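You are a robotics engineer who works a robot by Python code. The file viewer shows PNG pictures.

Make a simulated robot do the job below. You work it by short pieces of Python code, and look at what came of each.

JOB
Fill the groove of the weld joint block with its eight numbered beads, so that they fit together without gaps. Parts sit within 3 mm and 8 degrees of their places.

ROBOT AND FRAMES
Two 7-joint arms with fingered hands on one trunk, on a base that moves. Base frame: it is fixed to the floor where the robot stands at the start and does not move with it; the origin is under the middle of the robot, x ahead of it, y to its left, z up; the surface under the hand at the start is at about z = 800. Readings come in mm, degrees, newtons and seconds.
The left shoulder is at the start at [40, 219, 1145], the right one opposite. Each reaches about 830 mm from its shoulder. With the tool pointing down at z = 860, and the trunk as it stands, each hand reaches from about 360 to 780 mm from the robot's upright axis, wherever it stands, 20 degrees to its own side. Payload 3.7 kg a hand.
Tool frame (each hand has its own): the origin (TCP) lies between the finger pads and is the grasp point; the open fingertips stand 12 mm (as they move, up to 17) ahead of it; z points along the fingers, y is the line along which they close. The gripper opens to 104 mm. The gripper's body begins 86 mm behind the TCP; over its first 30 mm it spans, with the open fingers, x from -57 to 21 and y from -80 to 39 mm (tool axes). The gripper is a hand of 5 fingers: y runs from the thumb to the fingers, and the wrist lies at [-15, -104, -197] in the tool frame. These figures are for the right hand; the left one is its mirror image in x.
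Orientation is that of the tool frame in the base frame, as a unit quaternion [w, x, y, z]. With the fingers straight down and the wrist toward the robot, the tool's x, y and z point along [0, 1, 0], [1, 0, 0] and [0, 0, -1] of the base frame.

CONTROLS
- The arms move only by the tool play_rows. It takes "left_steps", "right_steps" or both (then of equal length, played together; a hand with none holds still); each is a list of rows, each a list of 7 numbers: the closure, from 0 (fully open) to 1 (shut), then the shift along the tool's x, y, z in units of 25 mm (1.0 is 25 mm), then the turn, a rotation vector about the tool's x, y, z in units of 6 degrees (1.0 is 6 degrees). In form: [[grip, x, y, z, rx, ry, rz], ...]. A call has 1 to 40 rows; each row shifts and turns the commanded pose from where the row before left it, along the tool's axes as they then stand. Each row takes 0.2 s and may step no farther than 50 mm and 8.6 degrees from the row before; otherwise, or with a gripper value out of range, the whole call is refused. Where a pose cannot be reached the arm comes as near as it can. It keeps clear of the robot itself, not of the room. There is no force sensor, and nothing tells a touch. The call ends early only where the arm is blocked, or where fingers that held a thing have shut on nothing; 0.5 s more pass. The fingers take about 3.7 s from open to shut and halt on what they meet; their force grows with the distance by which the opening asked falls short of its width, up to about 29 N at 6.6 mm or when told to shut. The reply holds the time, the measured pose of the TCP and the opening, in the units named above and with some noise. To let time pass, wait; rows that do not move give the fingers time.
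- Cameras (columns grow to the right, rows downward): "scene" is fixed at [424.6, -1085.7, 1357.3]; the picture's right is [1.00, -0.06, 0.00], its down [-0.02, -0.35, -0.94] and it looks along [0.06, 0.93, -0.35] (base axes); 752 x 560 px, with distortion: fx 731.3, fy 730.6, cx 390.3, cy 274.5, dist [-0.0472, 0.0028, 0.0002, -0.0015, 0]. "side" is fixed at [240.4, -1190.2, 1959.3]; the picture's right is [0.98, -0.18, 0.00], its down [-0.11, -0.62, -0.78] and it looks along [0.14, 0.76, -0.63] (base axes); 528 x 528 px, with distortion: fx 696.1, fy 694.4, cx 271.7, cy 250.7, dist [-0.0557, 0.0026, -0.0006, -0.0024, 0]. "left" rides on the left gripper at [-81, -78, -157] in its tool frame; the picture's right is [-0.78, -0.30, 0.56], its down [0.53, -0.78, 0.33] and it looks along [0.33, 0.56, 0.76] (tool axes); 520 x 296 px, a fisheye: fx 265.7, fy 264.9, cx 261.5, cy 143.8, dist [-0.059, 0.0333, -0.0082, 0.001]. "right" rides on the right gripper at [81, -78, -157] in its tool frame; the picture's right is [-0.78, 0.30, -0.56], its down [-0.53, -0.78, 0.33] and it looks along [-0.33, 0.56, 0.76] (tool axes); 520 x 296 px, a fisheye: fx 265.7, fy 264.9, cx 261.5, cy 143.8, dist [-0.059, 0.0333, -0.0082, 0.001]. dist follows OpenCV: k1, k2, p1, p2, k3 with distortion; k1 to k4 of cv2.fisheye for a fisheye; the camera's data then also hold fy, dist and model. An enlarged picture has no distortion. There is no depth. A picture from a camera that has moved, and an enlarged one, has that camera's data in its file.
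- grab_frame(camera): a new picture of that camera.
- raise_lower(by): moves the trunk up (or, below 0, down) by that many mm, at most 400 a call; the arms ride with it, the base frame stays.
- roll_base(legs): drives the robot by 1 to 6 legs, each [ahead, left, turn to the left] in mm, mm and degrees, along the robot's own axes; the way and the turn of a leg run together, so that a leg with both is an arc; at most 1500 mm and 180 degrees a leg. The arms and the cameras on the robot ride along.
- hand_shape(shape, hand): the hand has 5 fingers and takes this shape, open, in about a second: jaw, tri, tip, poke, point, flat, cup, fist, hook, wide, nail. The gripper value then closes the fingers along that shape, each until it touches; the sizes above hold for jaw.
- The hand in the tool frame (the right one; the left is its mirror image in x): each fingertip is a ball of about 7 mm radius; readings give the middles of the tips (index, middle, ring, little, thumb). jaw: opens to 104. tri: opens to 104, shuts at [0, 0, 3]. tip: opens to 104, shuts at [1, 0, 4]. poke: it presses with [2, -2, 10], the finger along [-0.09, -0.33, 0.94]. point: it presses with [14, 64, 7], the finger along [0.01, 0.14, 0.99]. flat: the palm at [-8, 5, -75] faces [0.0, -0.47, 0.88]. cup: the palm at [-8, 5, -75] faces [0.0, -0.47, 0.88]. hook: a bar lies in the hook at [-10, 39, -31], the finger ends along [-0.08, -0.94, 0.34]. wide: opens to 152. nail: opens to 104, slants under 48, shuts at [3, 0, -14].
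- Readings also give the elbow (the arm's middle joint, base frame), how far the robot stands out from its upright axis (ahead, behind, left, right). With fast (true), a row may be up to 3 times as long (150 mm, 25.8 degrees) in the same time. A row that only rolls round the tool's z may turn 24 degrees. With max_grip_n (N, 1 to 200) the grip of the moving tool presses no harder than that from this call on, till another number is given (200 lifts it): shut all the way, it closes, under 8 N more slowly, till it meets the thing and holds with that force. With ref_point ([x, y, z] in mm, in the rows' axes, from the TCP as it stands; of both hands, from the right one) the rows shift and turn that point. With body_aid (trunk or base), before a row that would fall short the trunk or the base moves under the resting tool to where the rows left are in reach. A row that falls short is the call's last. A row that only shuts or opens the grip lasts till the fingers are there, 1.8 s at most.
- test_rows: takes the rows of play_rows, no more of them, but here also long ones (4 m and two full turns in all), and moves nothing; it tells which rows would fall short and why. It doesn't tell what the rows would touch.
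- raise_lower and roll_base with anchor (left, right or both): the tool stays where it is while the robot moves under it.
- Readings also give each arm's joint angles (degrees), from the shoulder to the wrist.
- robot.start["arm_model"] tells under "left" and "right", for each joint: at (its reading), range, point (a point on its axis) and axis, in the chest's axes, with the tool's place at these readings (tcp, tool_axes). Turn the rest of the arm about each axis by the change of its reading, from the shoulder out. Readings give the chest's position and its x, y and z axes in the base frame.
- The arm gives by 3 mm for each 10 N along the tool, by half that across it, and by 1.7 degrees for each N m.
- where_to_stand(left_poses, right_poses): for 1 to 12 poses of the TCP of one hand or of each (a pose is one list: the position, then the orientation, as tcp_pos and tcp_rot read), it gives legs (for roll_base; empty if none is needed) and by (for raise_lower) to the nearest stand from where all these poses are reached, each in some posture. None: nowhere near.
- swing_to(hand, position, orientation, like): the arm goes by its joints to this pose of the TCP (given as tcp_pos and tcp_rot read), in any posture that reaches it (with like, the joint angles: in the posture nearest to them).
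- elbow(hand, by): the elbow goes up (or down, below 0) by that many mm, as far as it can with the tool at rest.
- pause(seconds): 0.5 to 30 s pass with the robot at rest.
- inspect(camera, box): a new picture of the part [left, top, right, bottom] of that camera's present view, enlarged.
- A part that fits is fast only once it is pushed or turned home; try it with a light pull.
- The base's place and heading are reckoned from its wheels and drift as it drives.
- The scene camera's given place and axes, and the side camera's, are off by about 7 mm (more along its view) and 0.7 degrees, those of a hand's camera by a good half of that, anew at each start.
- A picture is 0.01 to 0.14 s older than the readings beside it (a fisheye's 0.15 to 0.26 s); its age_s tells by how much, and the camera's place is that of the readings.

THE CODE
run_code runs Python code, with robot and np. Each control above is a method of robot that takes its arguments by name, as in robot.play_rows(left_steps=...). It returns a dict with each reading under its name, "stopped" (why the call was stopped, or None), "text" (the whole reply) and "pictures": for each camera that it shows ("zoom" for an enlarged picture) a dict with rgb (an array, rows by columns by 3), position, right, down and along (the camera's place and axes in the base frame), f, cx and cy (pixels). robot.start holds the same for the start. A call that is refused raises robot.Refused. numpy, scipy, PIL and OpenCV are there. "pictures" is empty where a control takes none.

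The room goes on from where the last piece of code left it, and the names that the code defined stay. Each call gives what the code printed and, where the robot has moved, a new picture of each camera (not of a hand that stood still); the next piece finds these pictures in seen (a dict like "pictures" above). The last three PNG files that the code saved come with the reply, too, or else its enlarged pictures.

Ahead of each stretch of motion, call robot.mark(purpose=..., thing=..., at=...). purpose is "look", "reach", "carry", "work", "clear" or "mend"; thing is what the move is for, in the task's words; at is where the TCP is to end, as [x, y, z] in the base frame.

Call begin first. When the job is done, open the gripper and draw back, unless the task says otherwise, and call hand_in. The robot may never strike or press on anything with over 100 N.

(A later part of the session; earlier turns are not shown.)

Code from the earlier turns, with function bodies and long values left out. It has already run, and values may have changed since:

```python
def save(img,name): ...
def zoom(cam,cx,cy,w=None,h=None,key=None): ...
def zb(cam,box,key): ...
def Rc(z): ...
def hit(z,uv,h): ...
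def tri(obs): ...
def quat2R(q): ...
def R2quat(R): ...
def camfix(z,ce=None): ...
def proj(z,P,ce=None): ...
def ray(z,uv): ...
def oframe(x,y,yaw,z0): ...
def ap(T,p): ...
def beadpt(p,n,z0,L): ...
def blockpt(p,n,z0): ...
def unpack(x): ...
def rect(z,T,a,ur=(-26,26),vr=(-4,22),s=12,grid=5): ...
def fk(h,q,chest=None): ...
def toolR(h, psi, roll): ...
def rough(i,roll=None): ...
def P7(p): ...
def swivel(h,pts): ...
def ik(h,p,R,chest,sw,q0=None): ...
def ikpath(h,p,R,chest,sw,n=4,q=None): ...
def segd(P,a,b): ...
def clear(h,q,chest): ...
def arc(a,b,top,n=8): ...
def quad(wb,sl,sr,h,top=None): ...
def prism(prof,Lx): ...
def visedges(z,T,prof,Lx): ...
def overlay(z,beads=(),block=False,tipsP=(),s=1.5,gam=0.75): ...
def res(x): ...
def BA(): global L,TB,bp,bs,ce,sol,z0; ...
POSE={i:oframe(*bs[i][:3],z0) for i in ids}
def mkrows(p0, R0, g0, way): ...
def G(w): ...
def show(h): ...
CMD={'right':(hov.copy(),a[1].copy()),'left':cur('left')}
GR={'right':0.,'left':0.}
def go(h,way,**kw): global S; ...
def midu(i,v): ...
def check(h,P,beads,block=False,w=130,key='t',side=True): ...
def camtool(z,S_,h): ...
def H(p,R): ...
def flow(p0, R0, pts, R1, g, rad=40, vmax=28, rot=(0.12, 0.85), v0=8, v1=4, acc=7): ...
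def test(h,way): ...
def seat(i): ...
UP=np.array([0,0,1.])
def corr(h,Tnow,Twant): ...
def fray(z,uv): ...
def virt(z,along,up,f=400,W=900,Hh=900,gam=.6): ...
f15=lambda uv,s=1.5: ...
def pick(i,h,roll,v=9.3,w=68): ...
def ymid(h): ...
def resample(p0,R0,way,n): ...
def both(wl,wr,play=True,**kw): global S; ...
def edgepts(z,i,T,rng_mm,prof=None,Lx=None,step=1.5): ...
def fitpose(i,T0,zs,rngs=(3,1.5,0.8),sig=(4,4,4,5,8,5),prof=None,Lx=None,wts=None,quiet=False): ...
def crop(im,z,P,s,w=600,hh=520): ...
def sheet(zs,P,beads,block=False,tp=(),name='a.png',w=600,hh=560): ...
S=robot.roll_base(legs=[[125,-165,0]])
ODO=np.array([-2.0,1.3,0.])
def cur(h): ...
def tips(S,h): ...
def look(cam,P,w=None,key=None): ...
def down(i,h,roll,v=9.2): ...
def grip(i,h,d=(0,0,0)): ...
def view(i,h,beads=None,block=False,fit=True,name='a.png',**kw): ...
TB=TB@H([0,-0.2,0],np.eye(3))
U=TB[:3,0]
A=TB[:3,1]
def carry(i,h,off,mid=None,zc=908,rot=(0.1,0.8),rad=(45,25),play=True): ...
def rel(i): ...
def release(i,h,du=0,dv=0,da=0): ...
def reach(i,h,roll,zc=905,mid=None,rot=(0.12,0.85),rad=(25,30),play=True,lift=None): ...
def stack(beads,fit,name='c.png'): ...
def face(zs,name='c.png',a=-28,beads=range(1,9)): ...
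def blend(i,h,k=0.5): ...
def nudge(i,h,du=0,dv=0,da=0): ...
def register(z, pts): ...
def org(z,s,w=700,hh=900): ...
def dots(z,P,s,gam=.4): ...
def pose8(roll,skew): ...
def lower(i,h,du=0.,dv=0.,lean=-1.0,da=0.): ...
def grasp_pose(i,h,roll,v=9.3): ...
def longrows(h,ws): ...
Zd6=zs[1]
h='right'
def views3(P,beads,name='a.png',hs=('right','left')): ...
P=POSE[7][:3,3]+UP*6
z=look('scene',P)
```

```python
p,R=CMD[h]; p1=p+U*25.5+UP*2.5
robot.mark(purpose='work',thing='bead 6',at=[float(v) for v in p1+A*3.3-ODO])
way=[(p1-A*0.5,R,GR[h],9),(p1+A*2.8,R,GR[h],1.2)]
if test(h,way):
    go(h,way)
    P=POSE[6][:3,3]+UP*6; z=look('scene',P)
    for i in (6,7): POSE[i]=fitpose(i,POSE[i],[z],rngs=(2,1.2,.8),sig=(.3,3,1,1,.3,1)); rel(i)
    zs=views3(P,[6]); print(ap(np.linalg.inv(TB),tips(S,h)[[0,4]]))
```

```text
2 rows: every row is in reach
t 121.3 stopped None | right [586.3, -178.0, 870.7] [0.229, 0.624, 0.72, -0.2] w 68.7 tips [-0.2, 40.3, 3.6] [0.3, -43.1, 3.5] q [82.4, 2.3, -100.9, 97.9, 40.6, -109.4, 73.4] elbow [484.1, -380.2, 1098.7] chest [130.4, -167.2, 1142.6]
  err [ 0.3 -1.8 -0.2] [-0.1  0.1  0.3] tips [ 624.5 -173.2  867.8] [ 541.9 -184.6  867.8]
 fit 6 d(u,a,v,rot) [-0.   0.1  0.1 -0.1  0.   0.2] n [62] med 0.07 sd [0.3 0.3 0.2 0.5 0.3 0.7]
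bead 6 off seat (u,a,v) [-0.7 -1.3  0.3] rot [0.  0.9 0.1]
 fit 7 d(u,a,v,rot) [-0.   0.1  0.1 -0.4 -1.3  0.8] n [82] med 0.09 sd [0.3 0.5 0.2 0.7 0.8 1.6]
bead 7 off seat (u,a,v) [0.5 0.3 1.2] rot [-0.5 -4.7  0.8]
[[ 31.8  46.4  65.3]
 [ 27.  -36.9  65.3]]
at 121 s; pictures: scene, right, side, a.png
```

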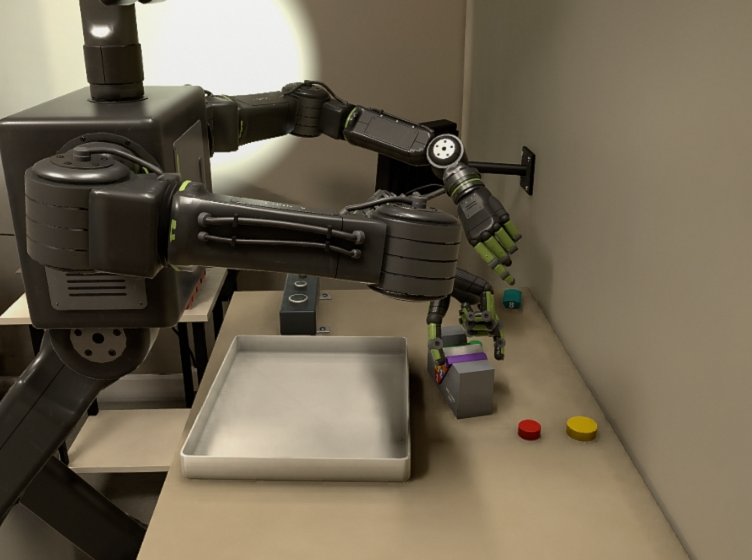

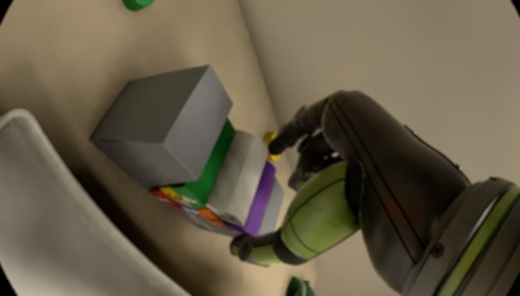

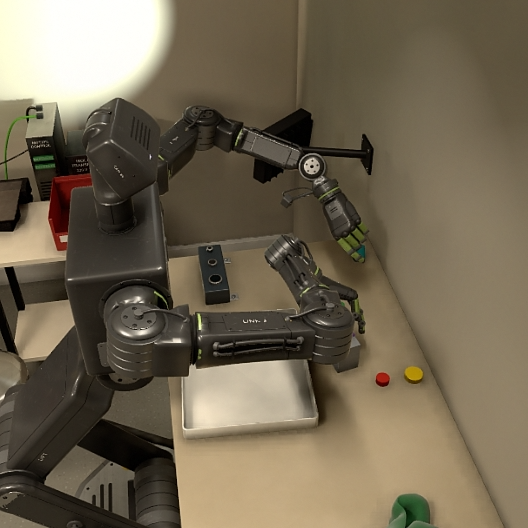

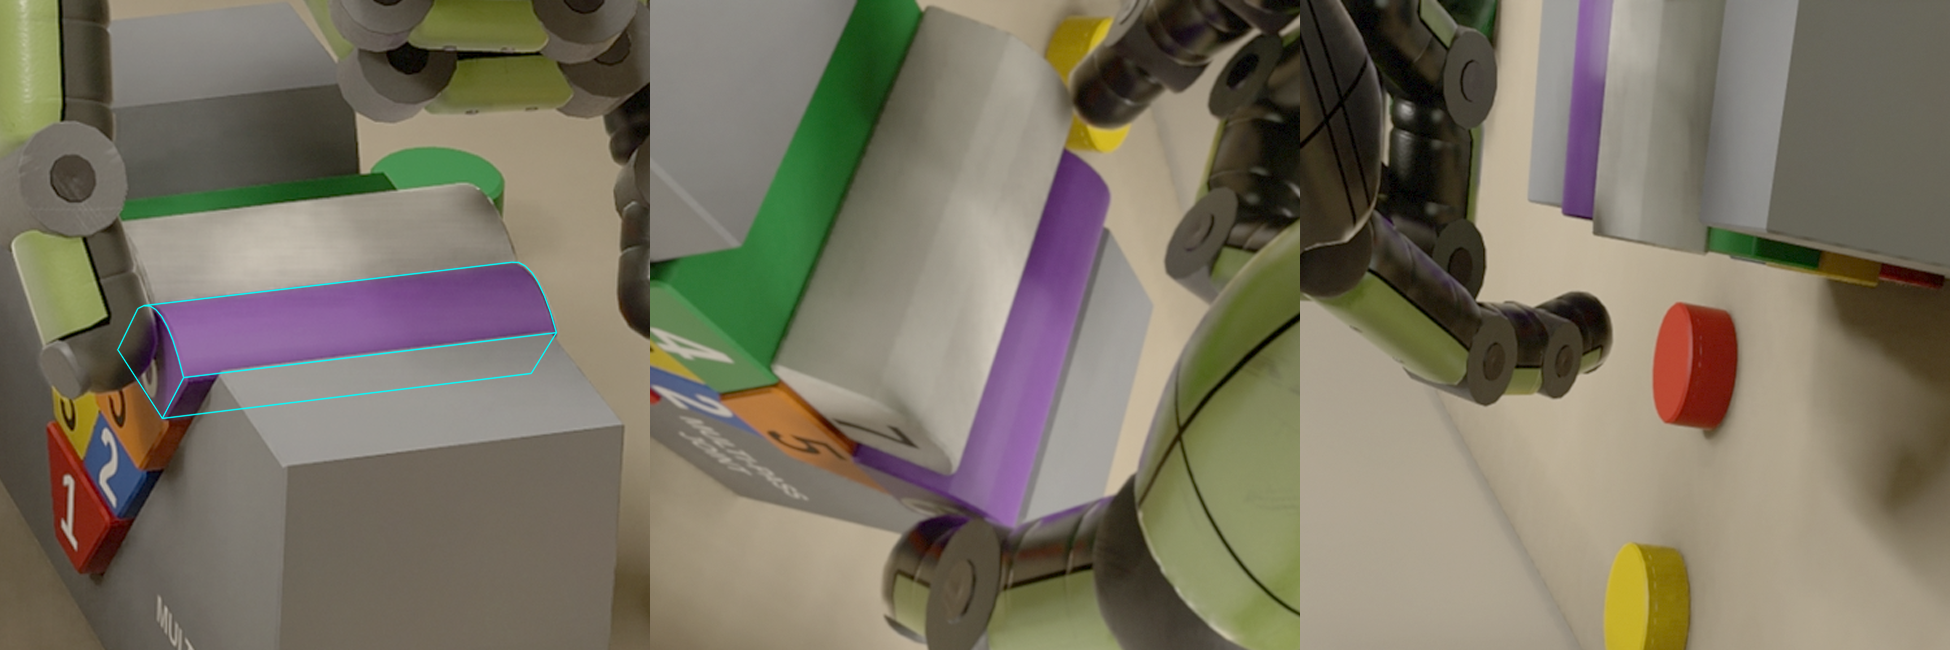

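```python
p,R=CMD[h]; go(h,[(p+A*1.3,R,GR[h],2)])
P=POSE[6][:3,3]+UP*6; z=look('scene',P)
for i in (6,7): POSE[i]=fitpose(i,POSE[i],[z],rngs=(2,1.2,.8),sig=(.3,3,1,1,.3,1)); rel(i)
zs=views3(P,[6]); print(ap(np.linalg.inv(TB),tips(S,h)[[0,4]]))
```

```text
t 121.9 stopped None | right [586.2, -176.8, 871.4] [0.229, 0.624, 0.719, -0.201] w 68.7 tips [-0.2, 40.3, 3.6] [0.3, -43.1, 3.5] q [82.3, 2.3, -101.0, 97.6, 40.4, -109.2, 73.3] elbow [484.1, -380.2, 1098.7] chest [130.4, -167.2, 1142.6]
  err [-1.1 -0.8  0.5] [-0.2  0.1  0.2] tips [ 624.4 -172.1  868.5] [ 541.8 -183.3  868.5]
 fit 6 d(u,a,v,rot) [ 0.   0.8  0.1 -0.   0.  -0.1] n [63] med 0.06 sd [0.3 0.3 0.2 0.4 0.3 0.7]
bead 6 off seat (u,a,v) [-0.7 -0.5  0.4] rot [ 0.   1.  -0.1]
 fit 7 d(u,a,v,rot) [-0.  -0.3  0.1 -0.3  0.   1. ] n [74] med 0.05 sd [0.3 0.4 0.2 0.5 0.3 1.1]
bead 7 off seat (u,a,v) [ 0.5 -0.   1.4] rot [-0.8 -4.7  1.8]
[[ 30.6  46.5  66. ]
 [ 25.8 -36.8  66.1]]
at 122 s; pictures: scene, side, a.png
```

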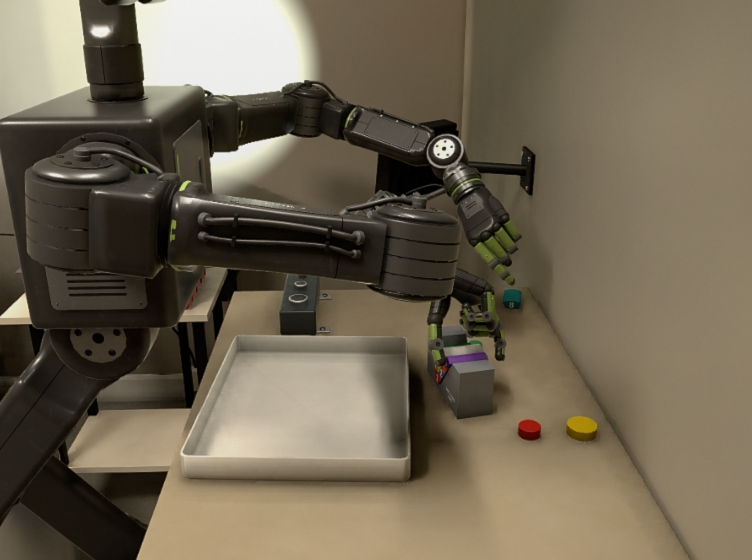

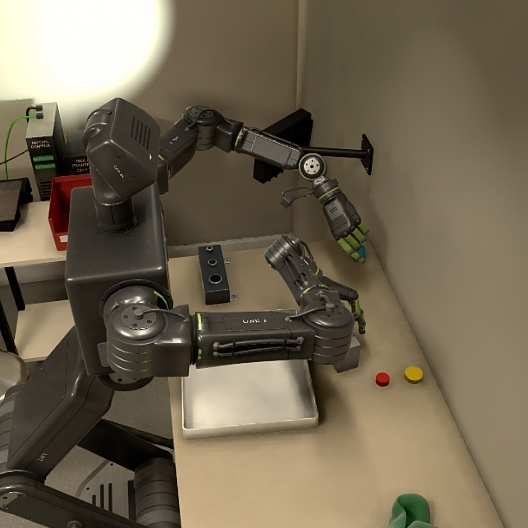

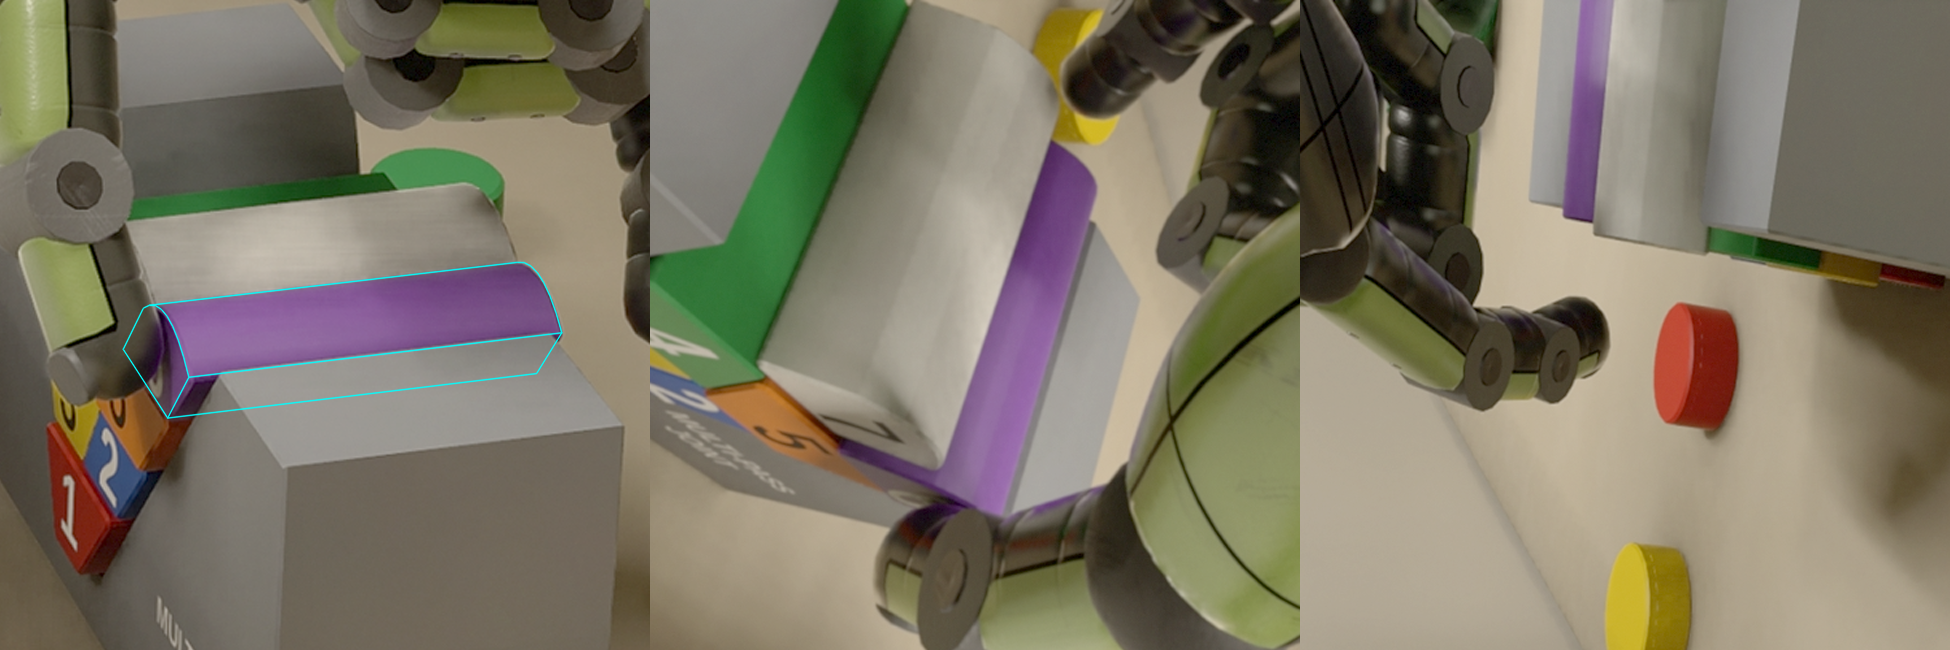

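```python
zr=look('right',ap(TB,[3,-27,60]),w=70); save(overlay(zr,s=1.8,gam=.55),'a.png')
zr3=look('right',ap(TB,[-15,0,55]),w=210); save(overlay(zr3,[],True,s=1.9,gam=.55),'b.png')
face([zr],beads=[4,5,6,7])
```

```text
at 122 s; pictures: a.png, b.png, c.png
```

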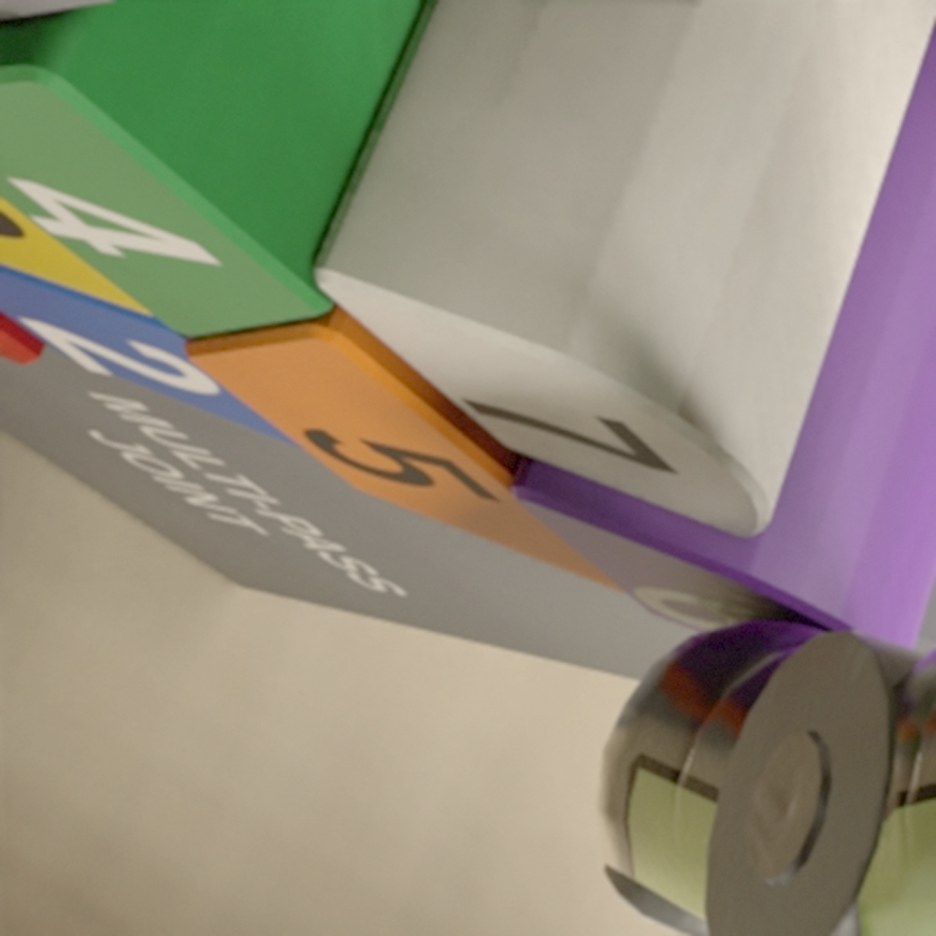

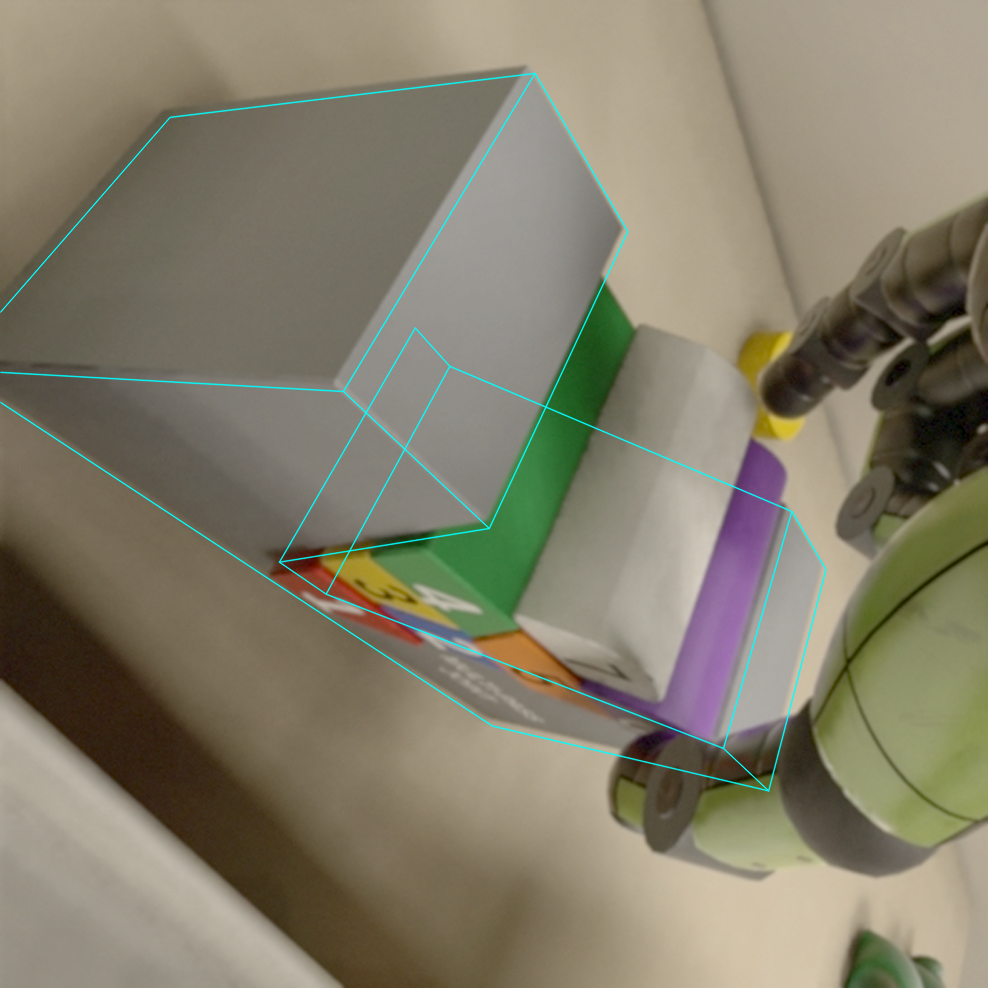

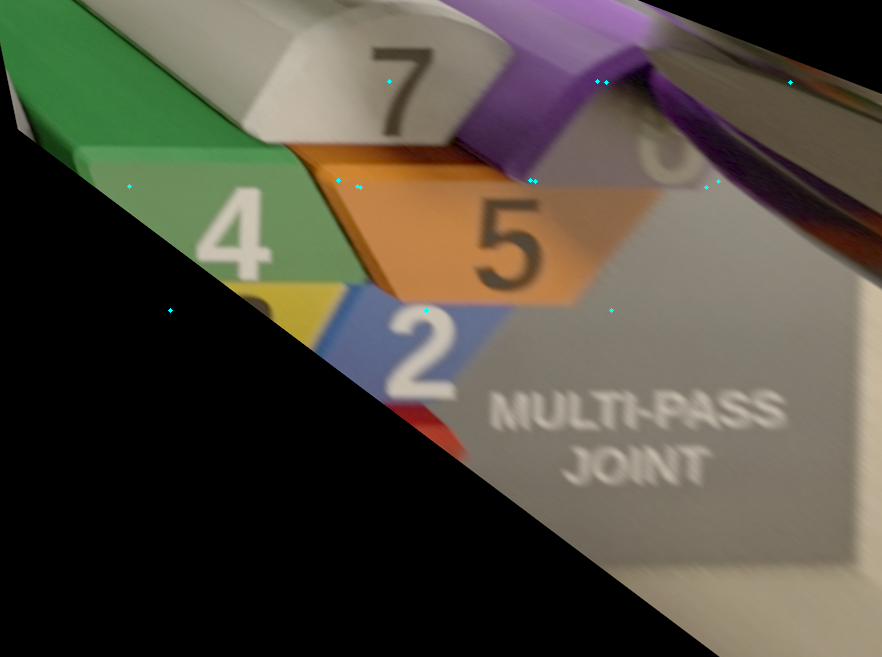

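```python
p,R=CMD[h]; p1=p-A*4+UP*1
way=[(p1,R,GR[h],5)]+flow(p1,R,[[p1[0],p1[1],925],[505,-440,935]],toolR('right',11,5),GR[h],rad=20,rot=(.12,.9))
robot.mark(purpose='clear',thing='bead 7',at=[507,-441,935])
if test(h,way):
    go(h,way)
    POSE[7]=seat(7); zs=stack([6,7],[6,7],name='a.png'); face(zs,beads=[1,2,3,4,5,6,7])
    tl=tips(S,'left')[[0,4]]; zsA=[look('scene',tl.mean(0)),look('side',tl.mean(0))]; tlA=tl; show('left')
    robot.mark(purpose='reach',thing='bead 8',at=[718,161,815])
    S=robot.roll_base(legs=[[18,-118,0]],anchor='left'); print(S['text'])
    tl=tips(S,'left')[[0,4]]; zsB=[look('scene',tl.mean(0)),look('side',tl.mean(0))]
    save(np.vstack([np.hstack([crop(overlay(z,[],False,t,s=s,gam=.65),z,t.mean(0),s,600,450) for z,s in zip(zz,(1.5,2))]) for zz,t in((zsA,tlA),(zsB,tl))]),'b.png')
```

```text
15 rows: every row is in reach
t 126.0 stopped None | right [506.6, -442.0, 935.4] [0.035, 0.634, 0.772, -0.029] w 68.3 tips [-0.2, 40.3, 3.6] [0.6, -42.0, 2.4] q [93.9, 81.9, -96.0, 140.4, 56.5, -67.8, 52.7] elbow [232.5, -698.0, 1144.5] chest [128.5, -169.0, 1141.3]
  err [-0.4 -0.7  0.4] [-0.2 -0.   0.2] tips [ 544.2 -433.4  931.8] [ 463.3 -448.5  933. ]
 fit 0 d(u,a,v,rot) [-0.2  0.   0.   0.2  0.1  0.1] n [360, 584] med 0.16 sd [0.1 0.1 0.1 0.1 0.1 0. ]
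 fit 6 d(u,a,v,rot) [ 0.3  0.2  0.4 -0.6  1.  -0.2] n [11, 115] med 0.22 sd [0.6 0.5 0.7 0.6 2.4 0.6]
bead 6 off seat (u,a,v) [-0.5 -0.3  0.8] rot [-0.5  2.  -0.3]
 fit 7 d(u,a,v,rot) [-2.3  0.8 -0.1 -0.2 -5.3  0.2] n [14, 154] med 0.1 sd [0.5 0.4 0.6 0.4 0.6 0.5]
bead 7 off seat (u,a,v) [-1.7  0.8 -0.1] rot [-0.2 -5.3  0.2]
t 126.0 stopped None | left [687.2, 66.6, 901.8] [0.027, 0.943, -0.072, 0.324] w 68.8 tips [0.2, 40.7, 3.8] [0.0, -41.2, 3.5] q [87.2, 60.8, -99.7, 91.6, 126.5, -36.9, -103.5] elbow [340.5, 320.7, 1129.2] chest [128.5, -169.0, 1141.3]
clock: 129.3
left_tcp_pos: [688.4, 63.9, 903.2]
left_tcp_rot: [0.027, 0.943, -0.072, 0.324]
left_width: 68.8
left_shape: tip
left_fingertips: [[0.2, 40.7, 3.8], [8.9, -3.6, -47.0], [25.4, -7.0, -54.8], [36.4, -8.5, -61.9], [0.0, -41.2, 3.5]]
left_joint angles: [81.5, 70.5, -92.5, 81.7, 136.8, -51.2, -122.4]
left_elbow: [308.8, 220.3, 1123.8]
right_tcp_pos: [523.9, -563.8, 936.3]
right_tcp_rot: [0.035, 0.634, 0.772, -0.029]
right_width: 68.3
right_shape: tip
right_fingertips: [[-0.2, 40.3, 3.6], [-8.6, -3.9, -46.6], [-24.7, -6.4, -55.3], [-37.3, -8.0, -62.3], [0.6, -42.0, 2.4]]
right_joint angles: [93.7, 81.9, -96.2, 140.4, 56.2, -67.6, 52.9]
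right_elbow: [252.9, -819.4, 1144.9]
trunk travel left (down, up): [-380.0, 91.0]
robot x, y, heading: [142.8, -290.8, -0.1]
stands out: [564.0, 357.0, 571.0, 595.0]
chest position: [146.9, -290.4, 1142.5]
chest axes: [[1.0, 0.0017, -0.0009], [-0.0017, 1.0, -0.0006], [0.0009, 0.0006, 1.0]]
at 129 s; pictures: scene, right, left, side, a.png, c.png, b.png
```

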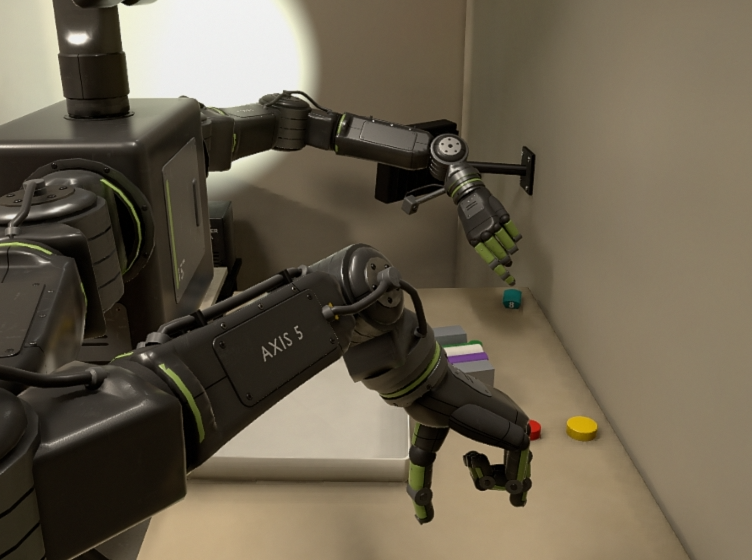

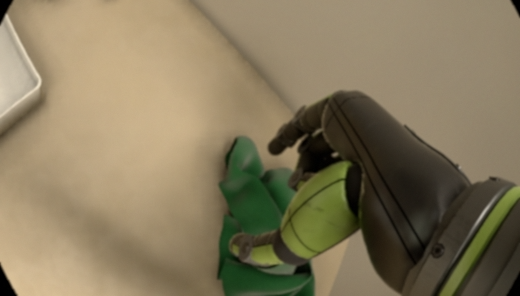

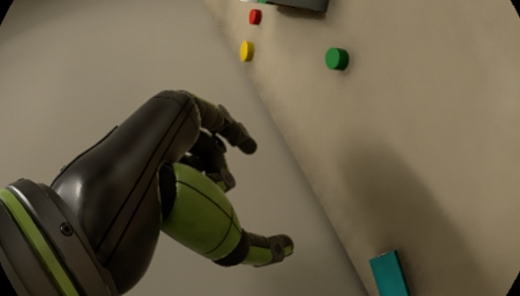

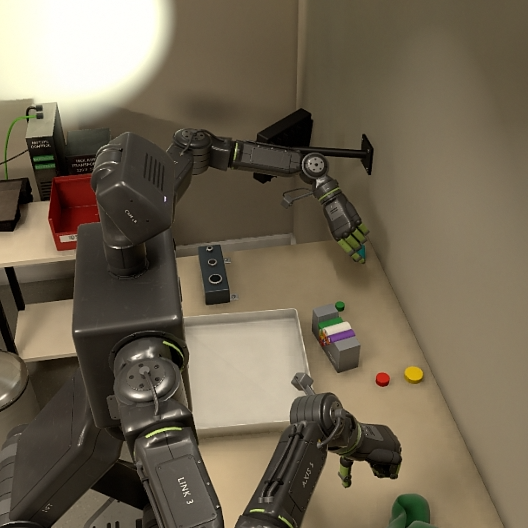

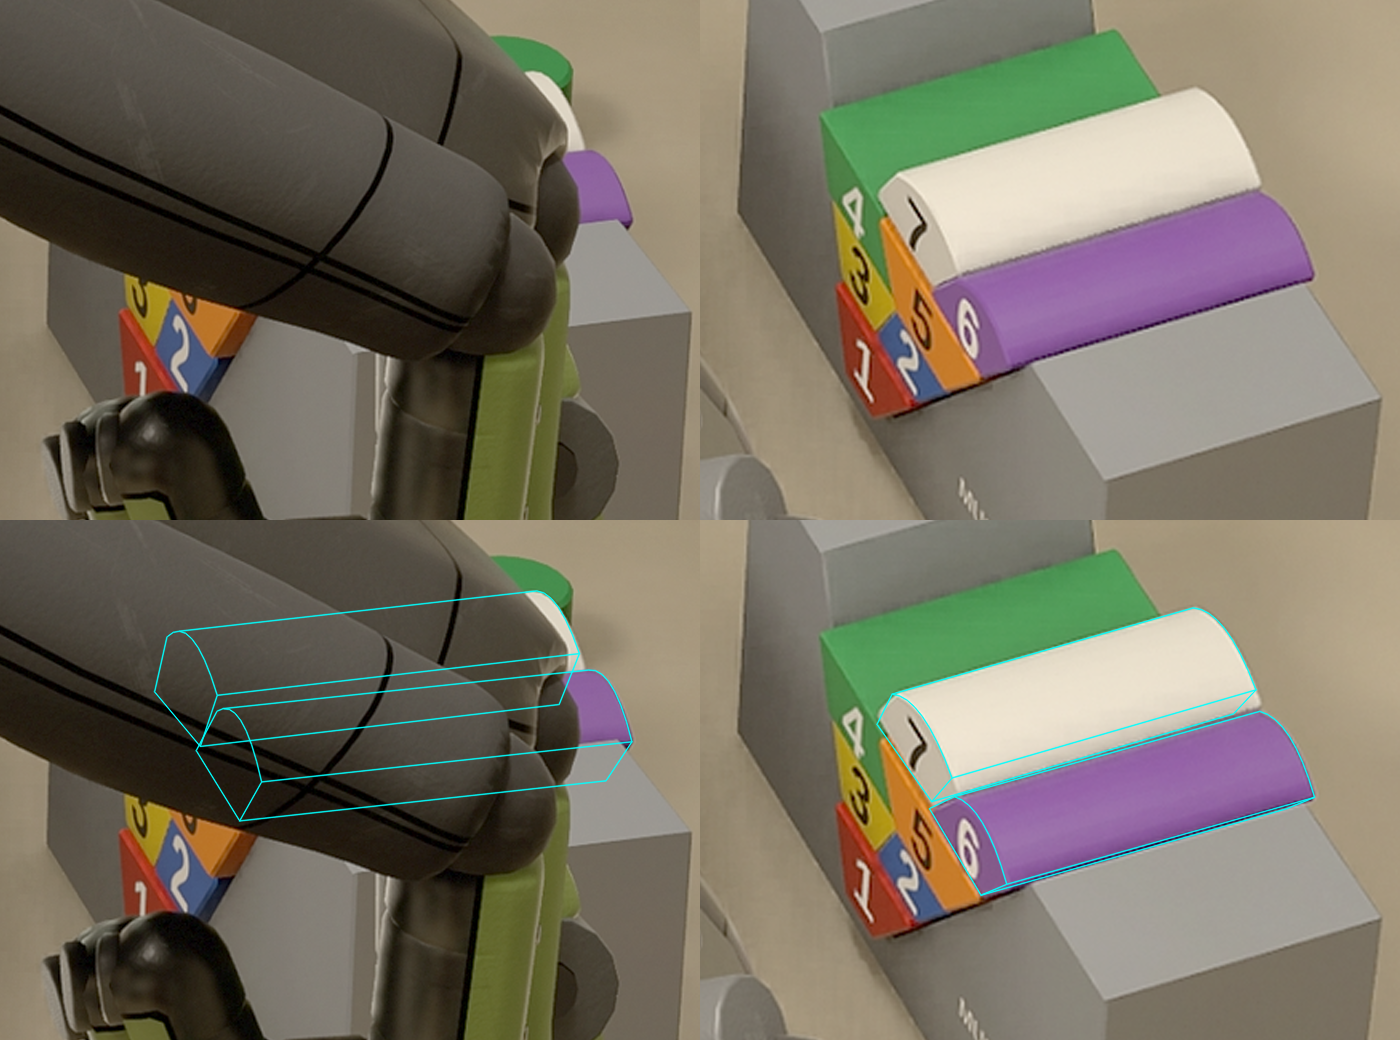

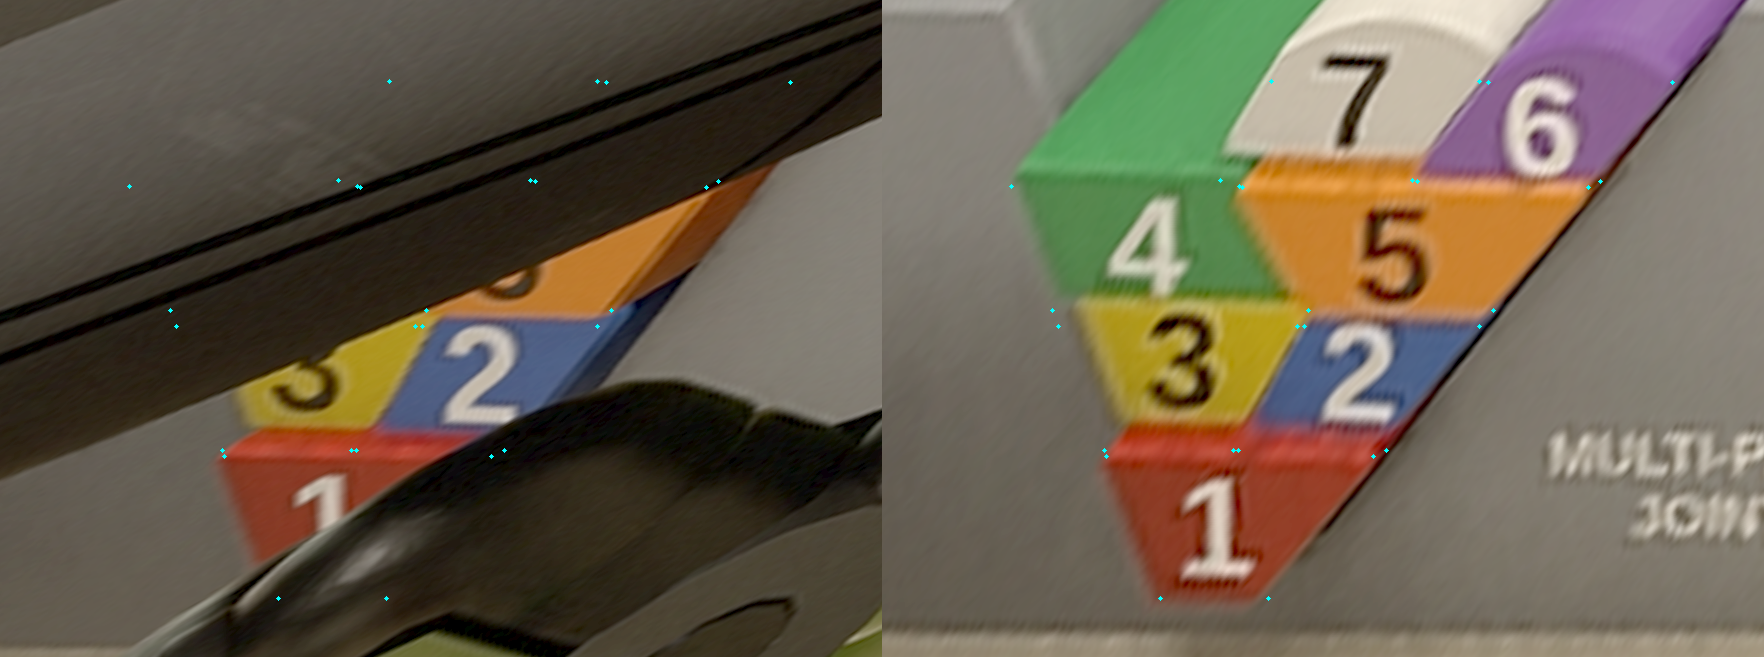

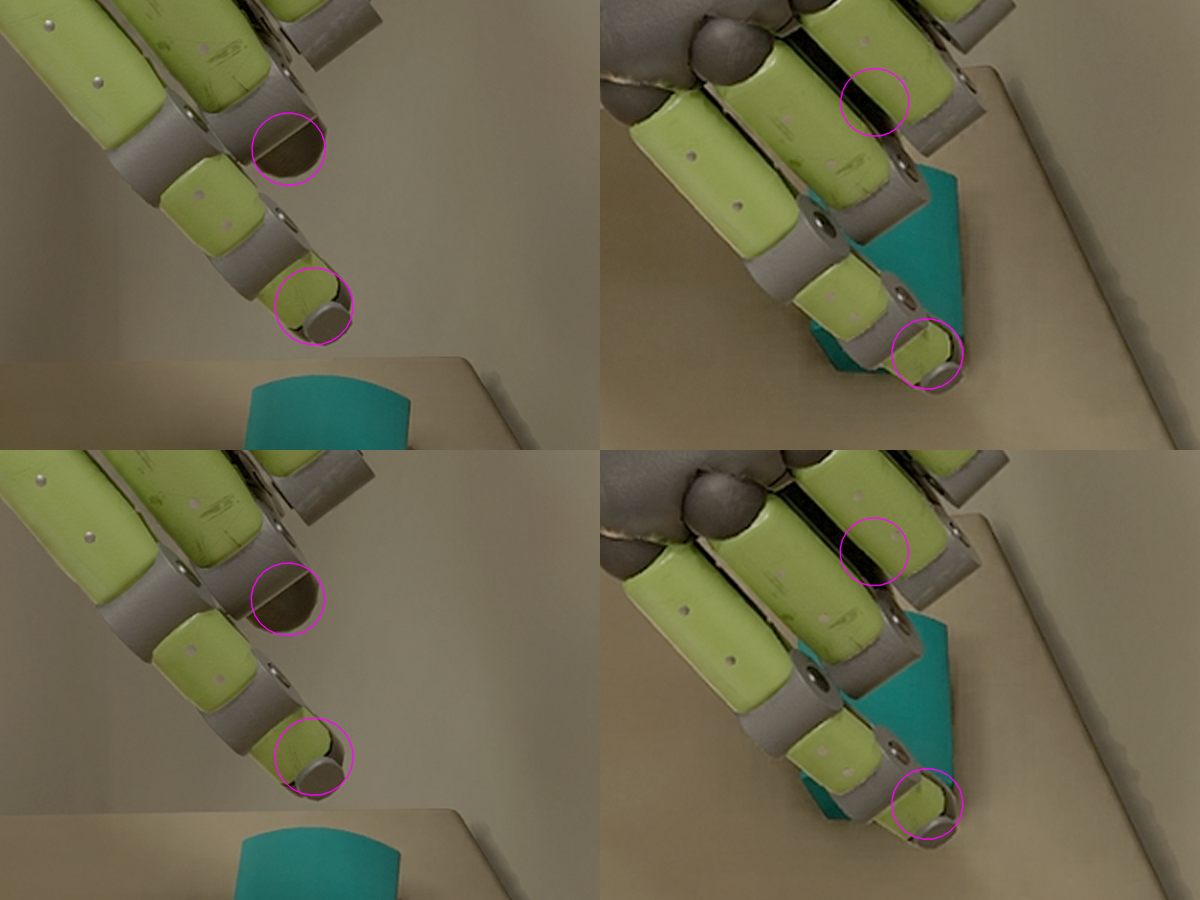

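```python
ODO=np.array([-3.2,1.0,0.]); h='left'
for hh in('left','right'): CMD[hh]=cur(hh)
ch0=np.array(S['chest position'])+ODO
p_,R_,pts,_=fk(h,S['left_joint angles'],ch0); print('model err',p_-cur(h)[0],'swivel',swivel(h,pts))
C,pg,Rg=grasp_pose(8,h,38); p0,R0=CMD[h]
wl=flow(p0,R0,[pg+[-8,-40,26],pg+[0,-4,19]],Rg,G(68),rad=20,vmax=18)
Ts=seat(8)@np.linalg.inv(POSE[8])@H(pg,Rg)
w2=flow(pg,Rg,[pg+[0,-3,18],pg+[-25,-110,70],[620,-60,915],[*(Ts[:3,3])[:2],915],Ts[:3,3]],Ts[:3,:3],1.0,rad=[9,40,40,15],rot=(0.25,0.88))
print(robot.test_rows(left_steps=longrows(h,wl+[(pg,Rg,G(68))]+w2))['text'].split('\n')[0])
for sw in (50,100,115):
    q=S[h+'_joint angles']; cl=[]
    for w in wl+[(pg,Rg)]+w2[:10]:
        q,e,pts=ik(h,w[0],w[1],ch0,sw,q); cl.append(clear(h,q,ch0))
        if w[0] is pg: qg=q.copy(); wg=pts[5]
    print(sw,[c[1] for c in cl],min(cl,key=lambda c:c[1]),qg,wg)
print('camera',pg+Rg@[-85,-85,-168])
```

```text
model err [-2.4 -0.4  1.9] swivel 96.3856664769641
every row is in reach
50 [72, 68, 64, 60, 55, 46, 35, 26, 22, 25, 23, 28, 45, 57, 62, 64, 67, 65, 60, 56] ('wr/lamp', 22) [  48.1   46.2  -23.2   38.8   98.4  -82.5 -139.9] [624.  281.4 979.2]
100 [65, 59, 54, 48, 44, 38, 31, 27, 22, 25, 23, 28, 37, 50, 62, 64, 67, 70, 73, 76] ('fore/lamp', 22) [  68.1   55.2  -86.4   38.8  148.1  -68.5 -149.4] [624.  281.4 979.2]
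115 [68, 62, 55, 49, 44, 39, 32, 27, 22, 25, 23, 28, 38, 51, 62, 64, 67, 70, 73, 76] ('fore/lamp', 22) [  76.4   54.7 -107.4   38.8  164.1  -66.4 -154.5] [624.  281.4 979.2]
camera [560.8 271.3 894.6]
at 129 s; pictures: scene, side
```

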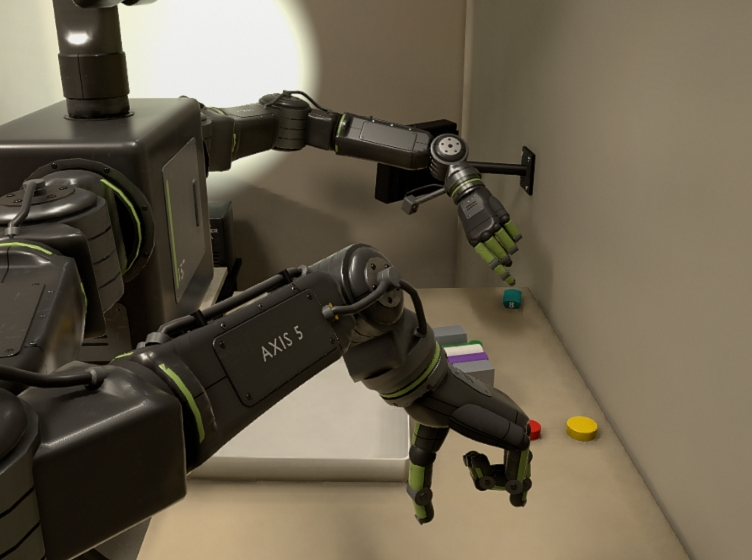

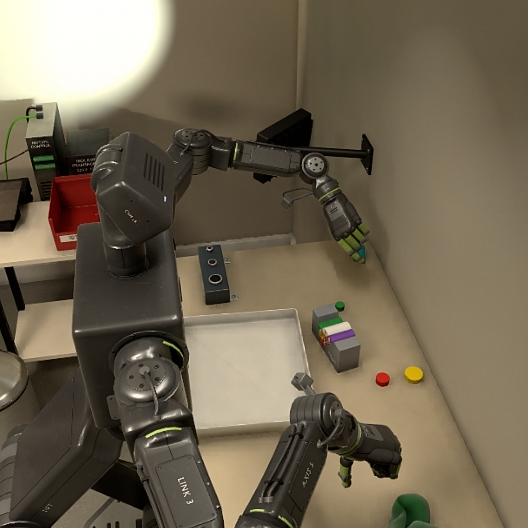

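```python
wr=flow(*CMD['right'],[[485,-610,900]],CMD['right'][1],GR['right'],vmax=12)
robot.mark(purpose='reach',thing='bead 8',at=[float(v) for v in pg-ODO])
if both(wl+[wl[-1]],wr):
    print(clear(h,S['left_joint angles'],np.array(S['chest position'])+ODO))
    view(8,h,fit=False,name='b.png'); POSE[7]=seat(7); POSE[6]=seat(6); zs=stack([6,7],[6,7],name='a.png'); face(zs,beads=[1,2,3,4,5,6,7])
```

```text
10 rows every row is in reach
t 132.0 stopped None | left [717.6, 154.5, 833.8] [0.027, 0.943, -0.072, 0.324] w 68.8 tips [0.2, 40.7, 3.8] [0.0, -41.2, 3.5] q [65.9, 58.0, -76.7, 44.9, 139.6, -68.8, -143.5] elbow [353.1, 187.8, 1069.5] chest [147.0, -290.7, 1142.2]
  err [-1.9 -1.9  0.3]
t 132.0 stopped None | right [489.4, -609.9, 899.6] [0.035, 0.635, 0.771, -0.029] w 68.3 tips [-0.2, 40.3, 3.6] [0.6, -42.0, 2.4] q [87.9, 95.8, -100.1, 142.3, 50.9, -57.0, 45.1] elbow [177.6, -827.6, 1141.8] chest [147.0, -290.7, 1142.2]
  err [ 1.2  1.1 -0.4]
('fore/lamp', 23)
 fit 0 d(u,a,v,rot) [-0.  -0.   0.1  0.2 -0.   0. ] n [501, 595] med 0.12 sd [0.2 0.1 0.1 0.1 0.  0. ]
 fit 6 d(u,a,v,rot) [-0.5 -0.   0.3  0.1  1.4 -0.2] n [83, 115] med 0.13 sd [0.3 0.2 0.3 0.4 1.2 0.4]
bead 6 off seat (u,a,v) [-0.7 -0.   0.3] rot [ 0.1  1.4 -0.2]
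 fit 7 d(u,a,v,rot) [-2.4  1.  -0.1 -0.1 -3.8  0.1] n [122, 154] med 0.14 sd [0.2 0.2 0.2 0.3 0.5 0.4]
bead 7 off seat (u,a,v) [-1.9  1.  -0.1] rot [-0.1 -3.8  0.1]
at 132 s; pictures: scene, right, left, side, b.png, a.png, c.png
```

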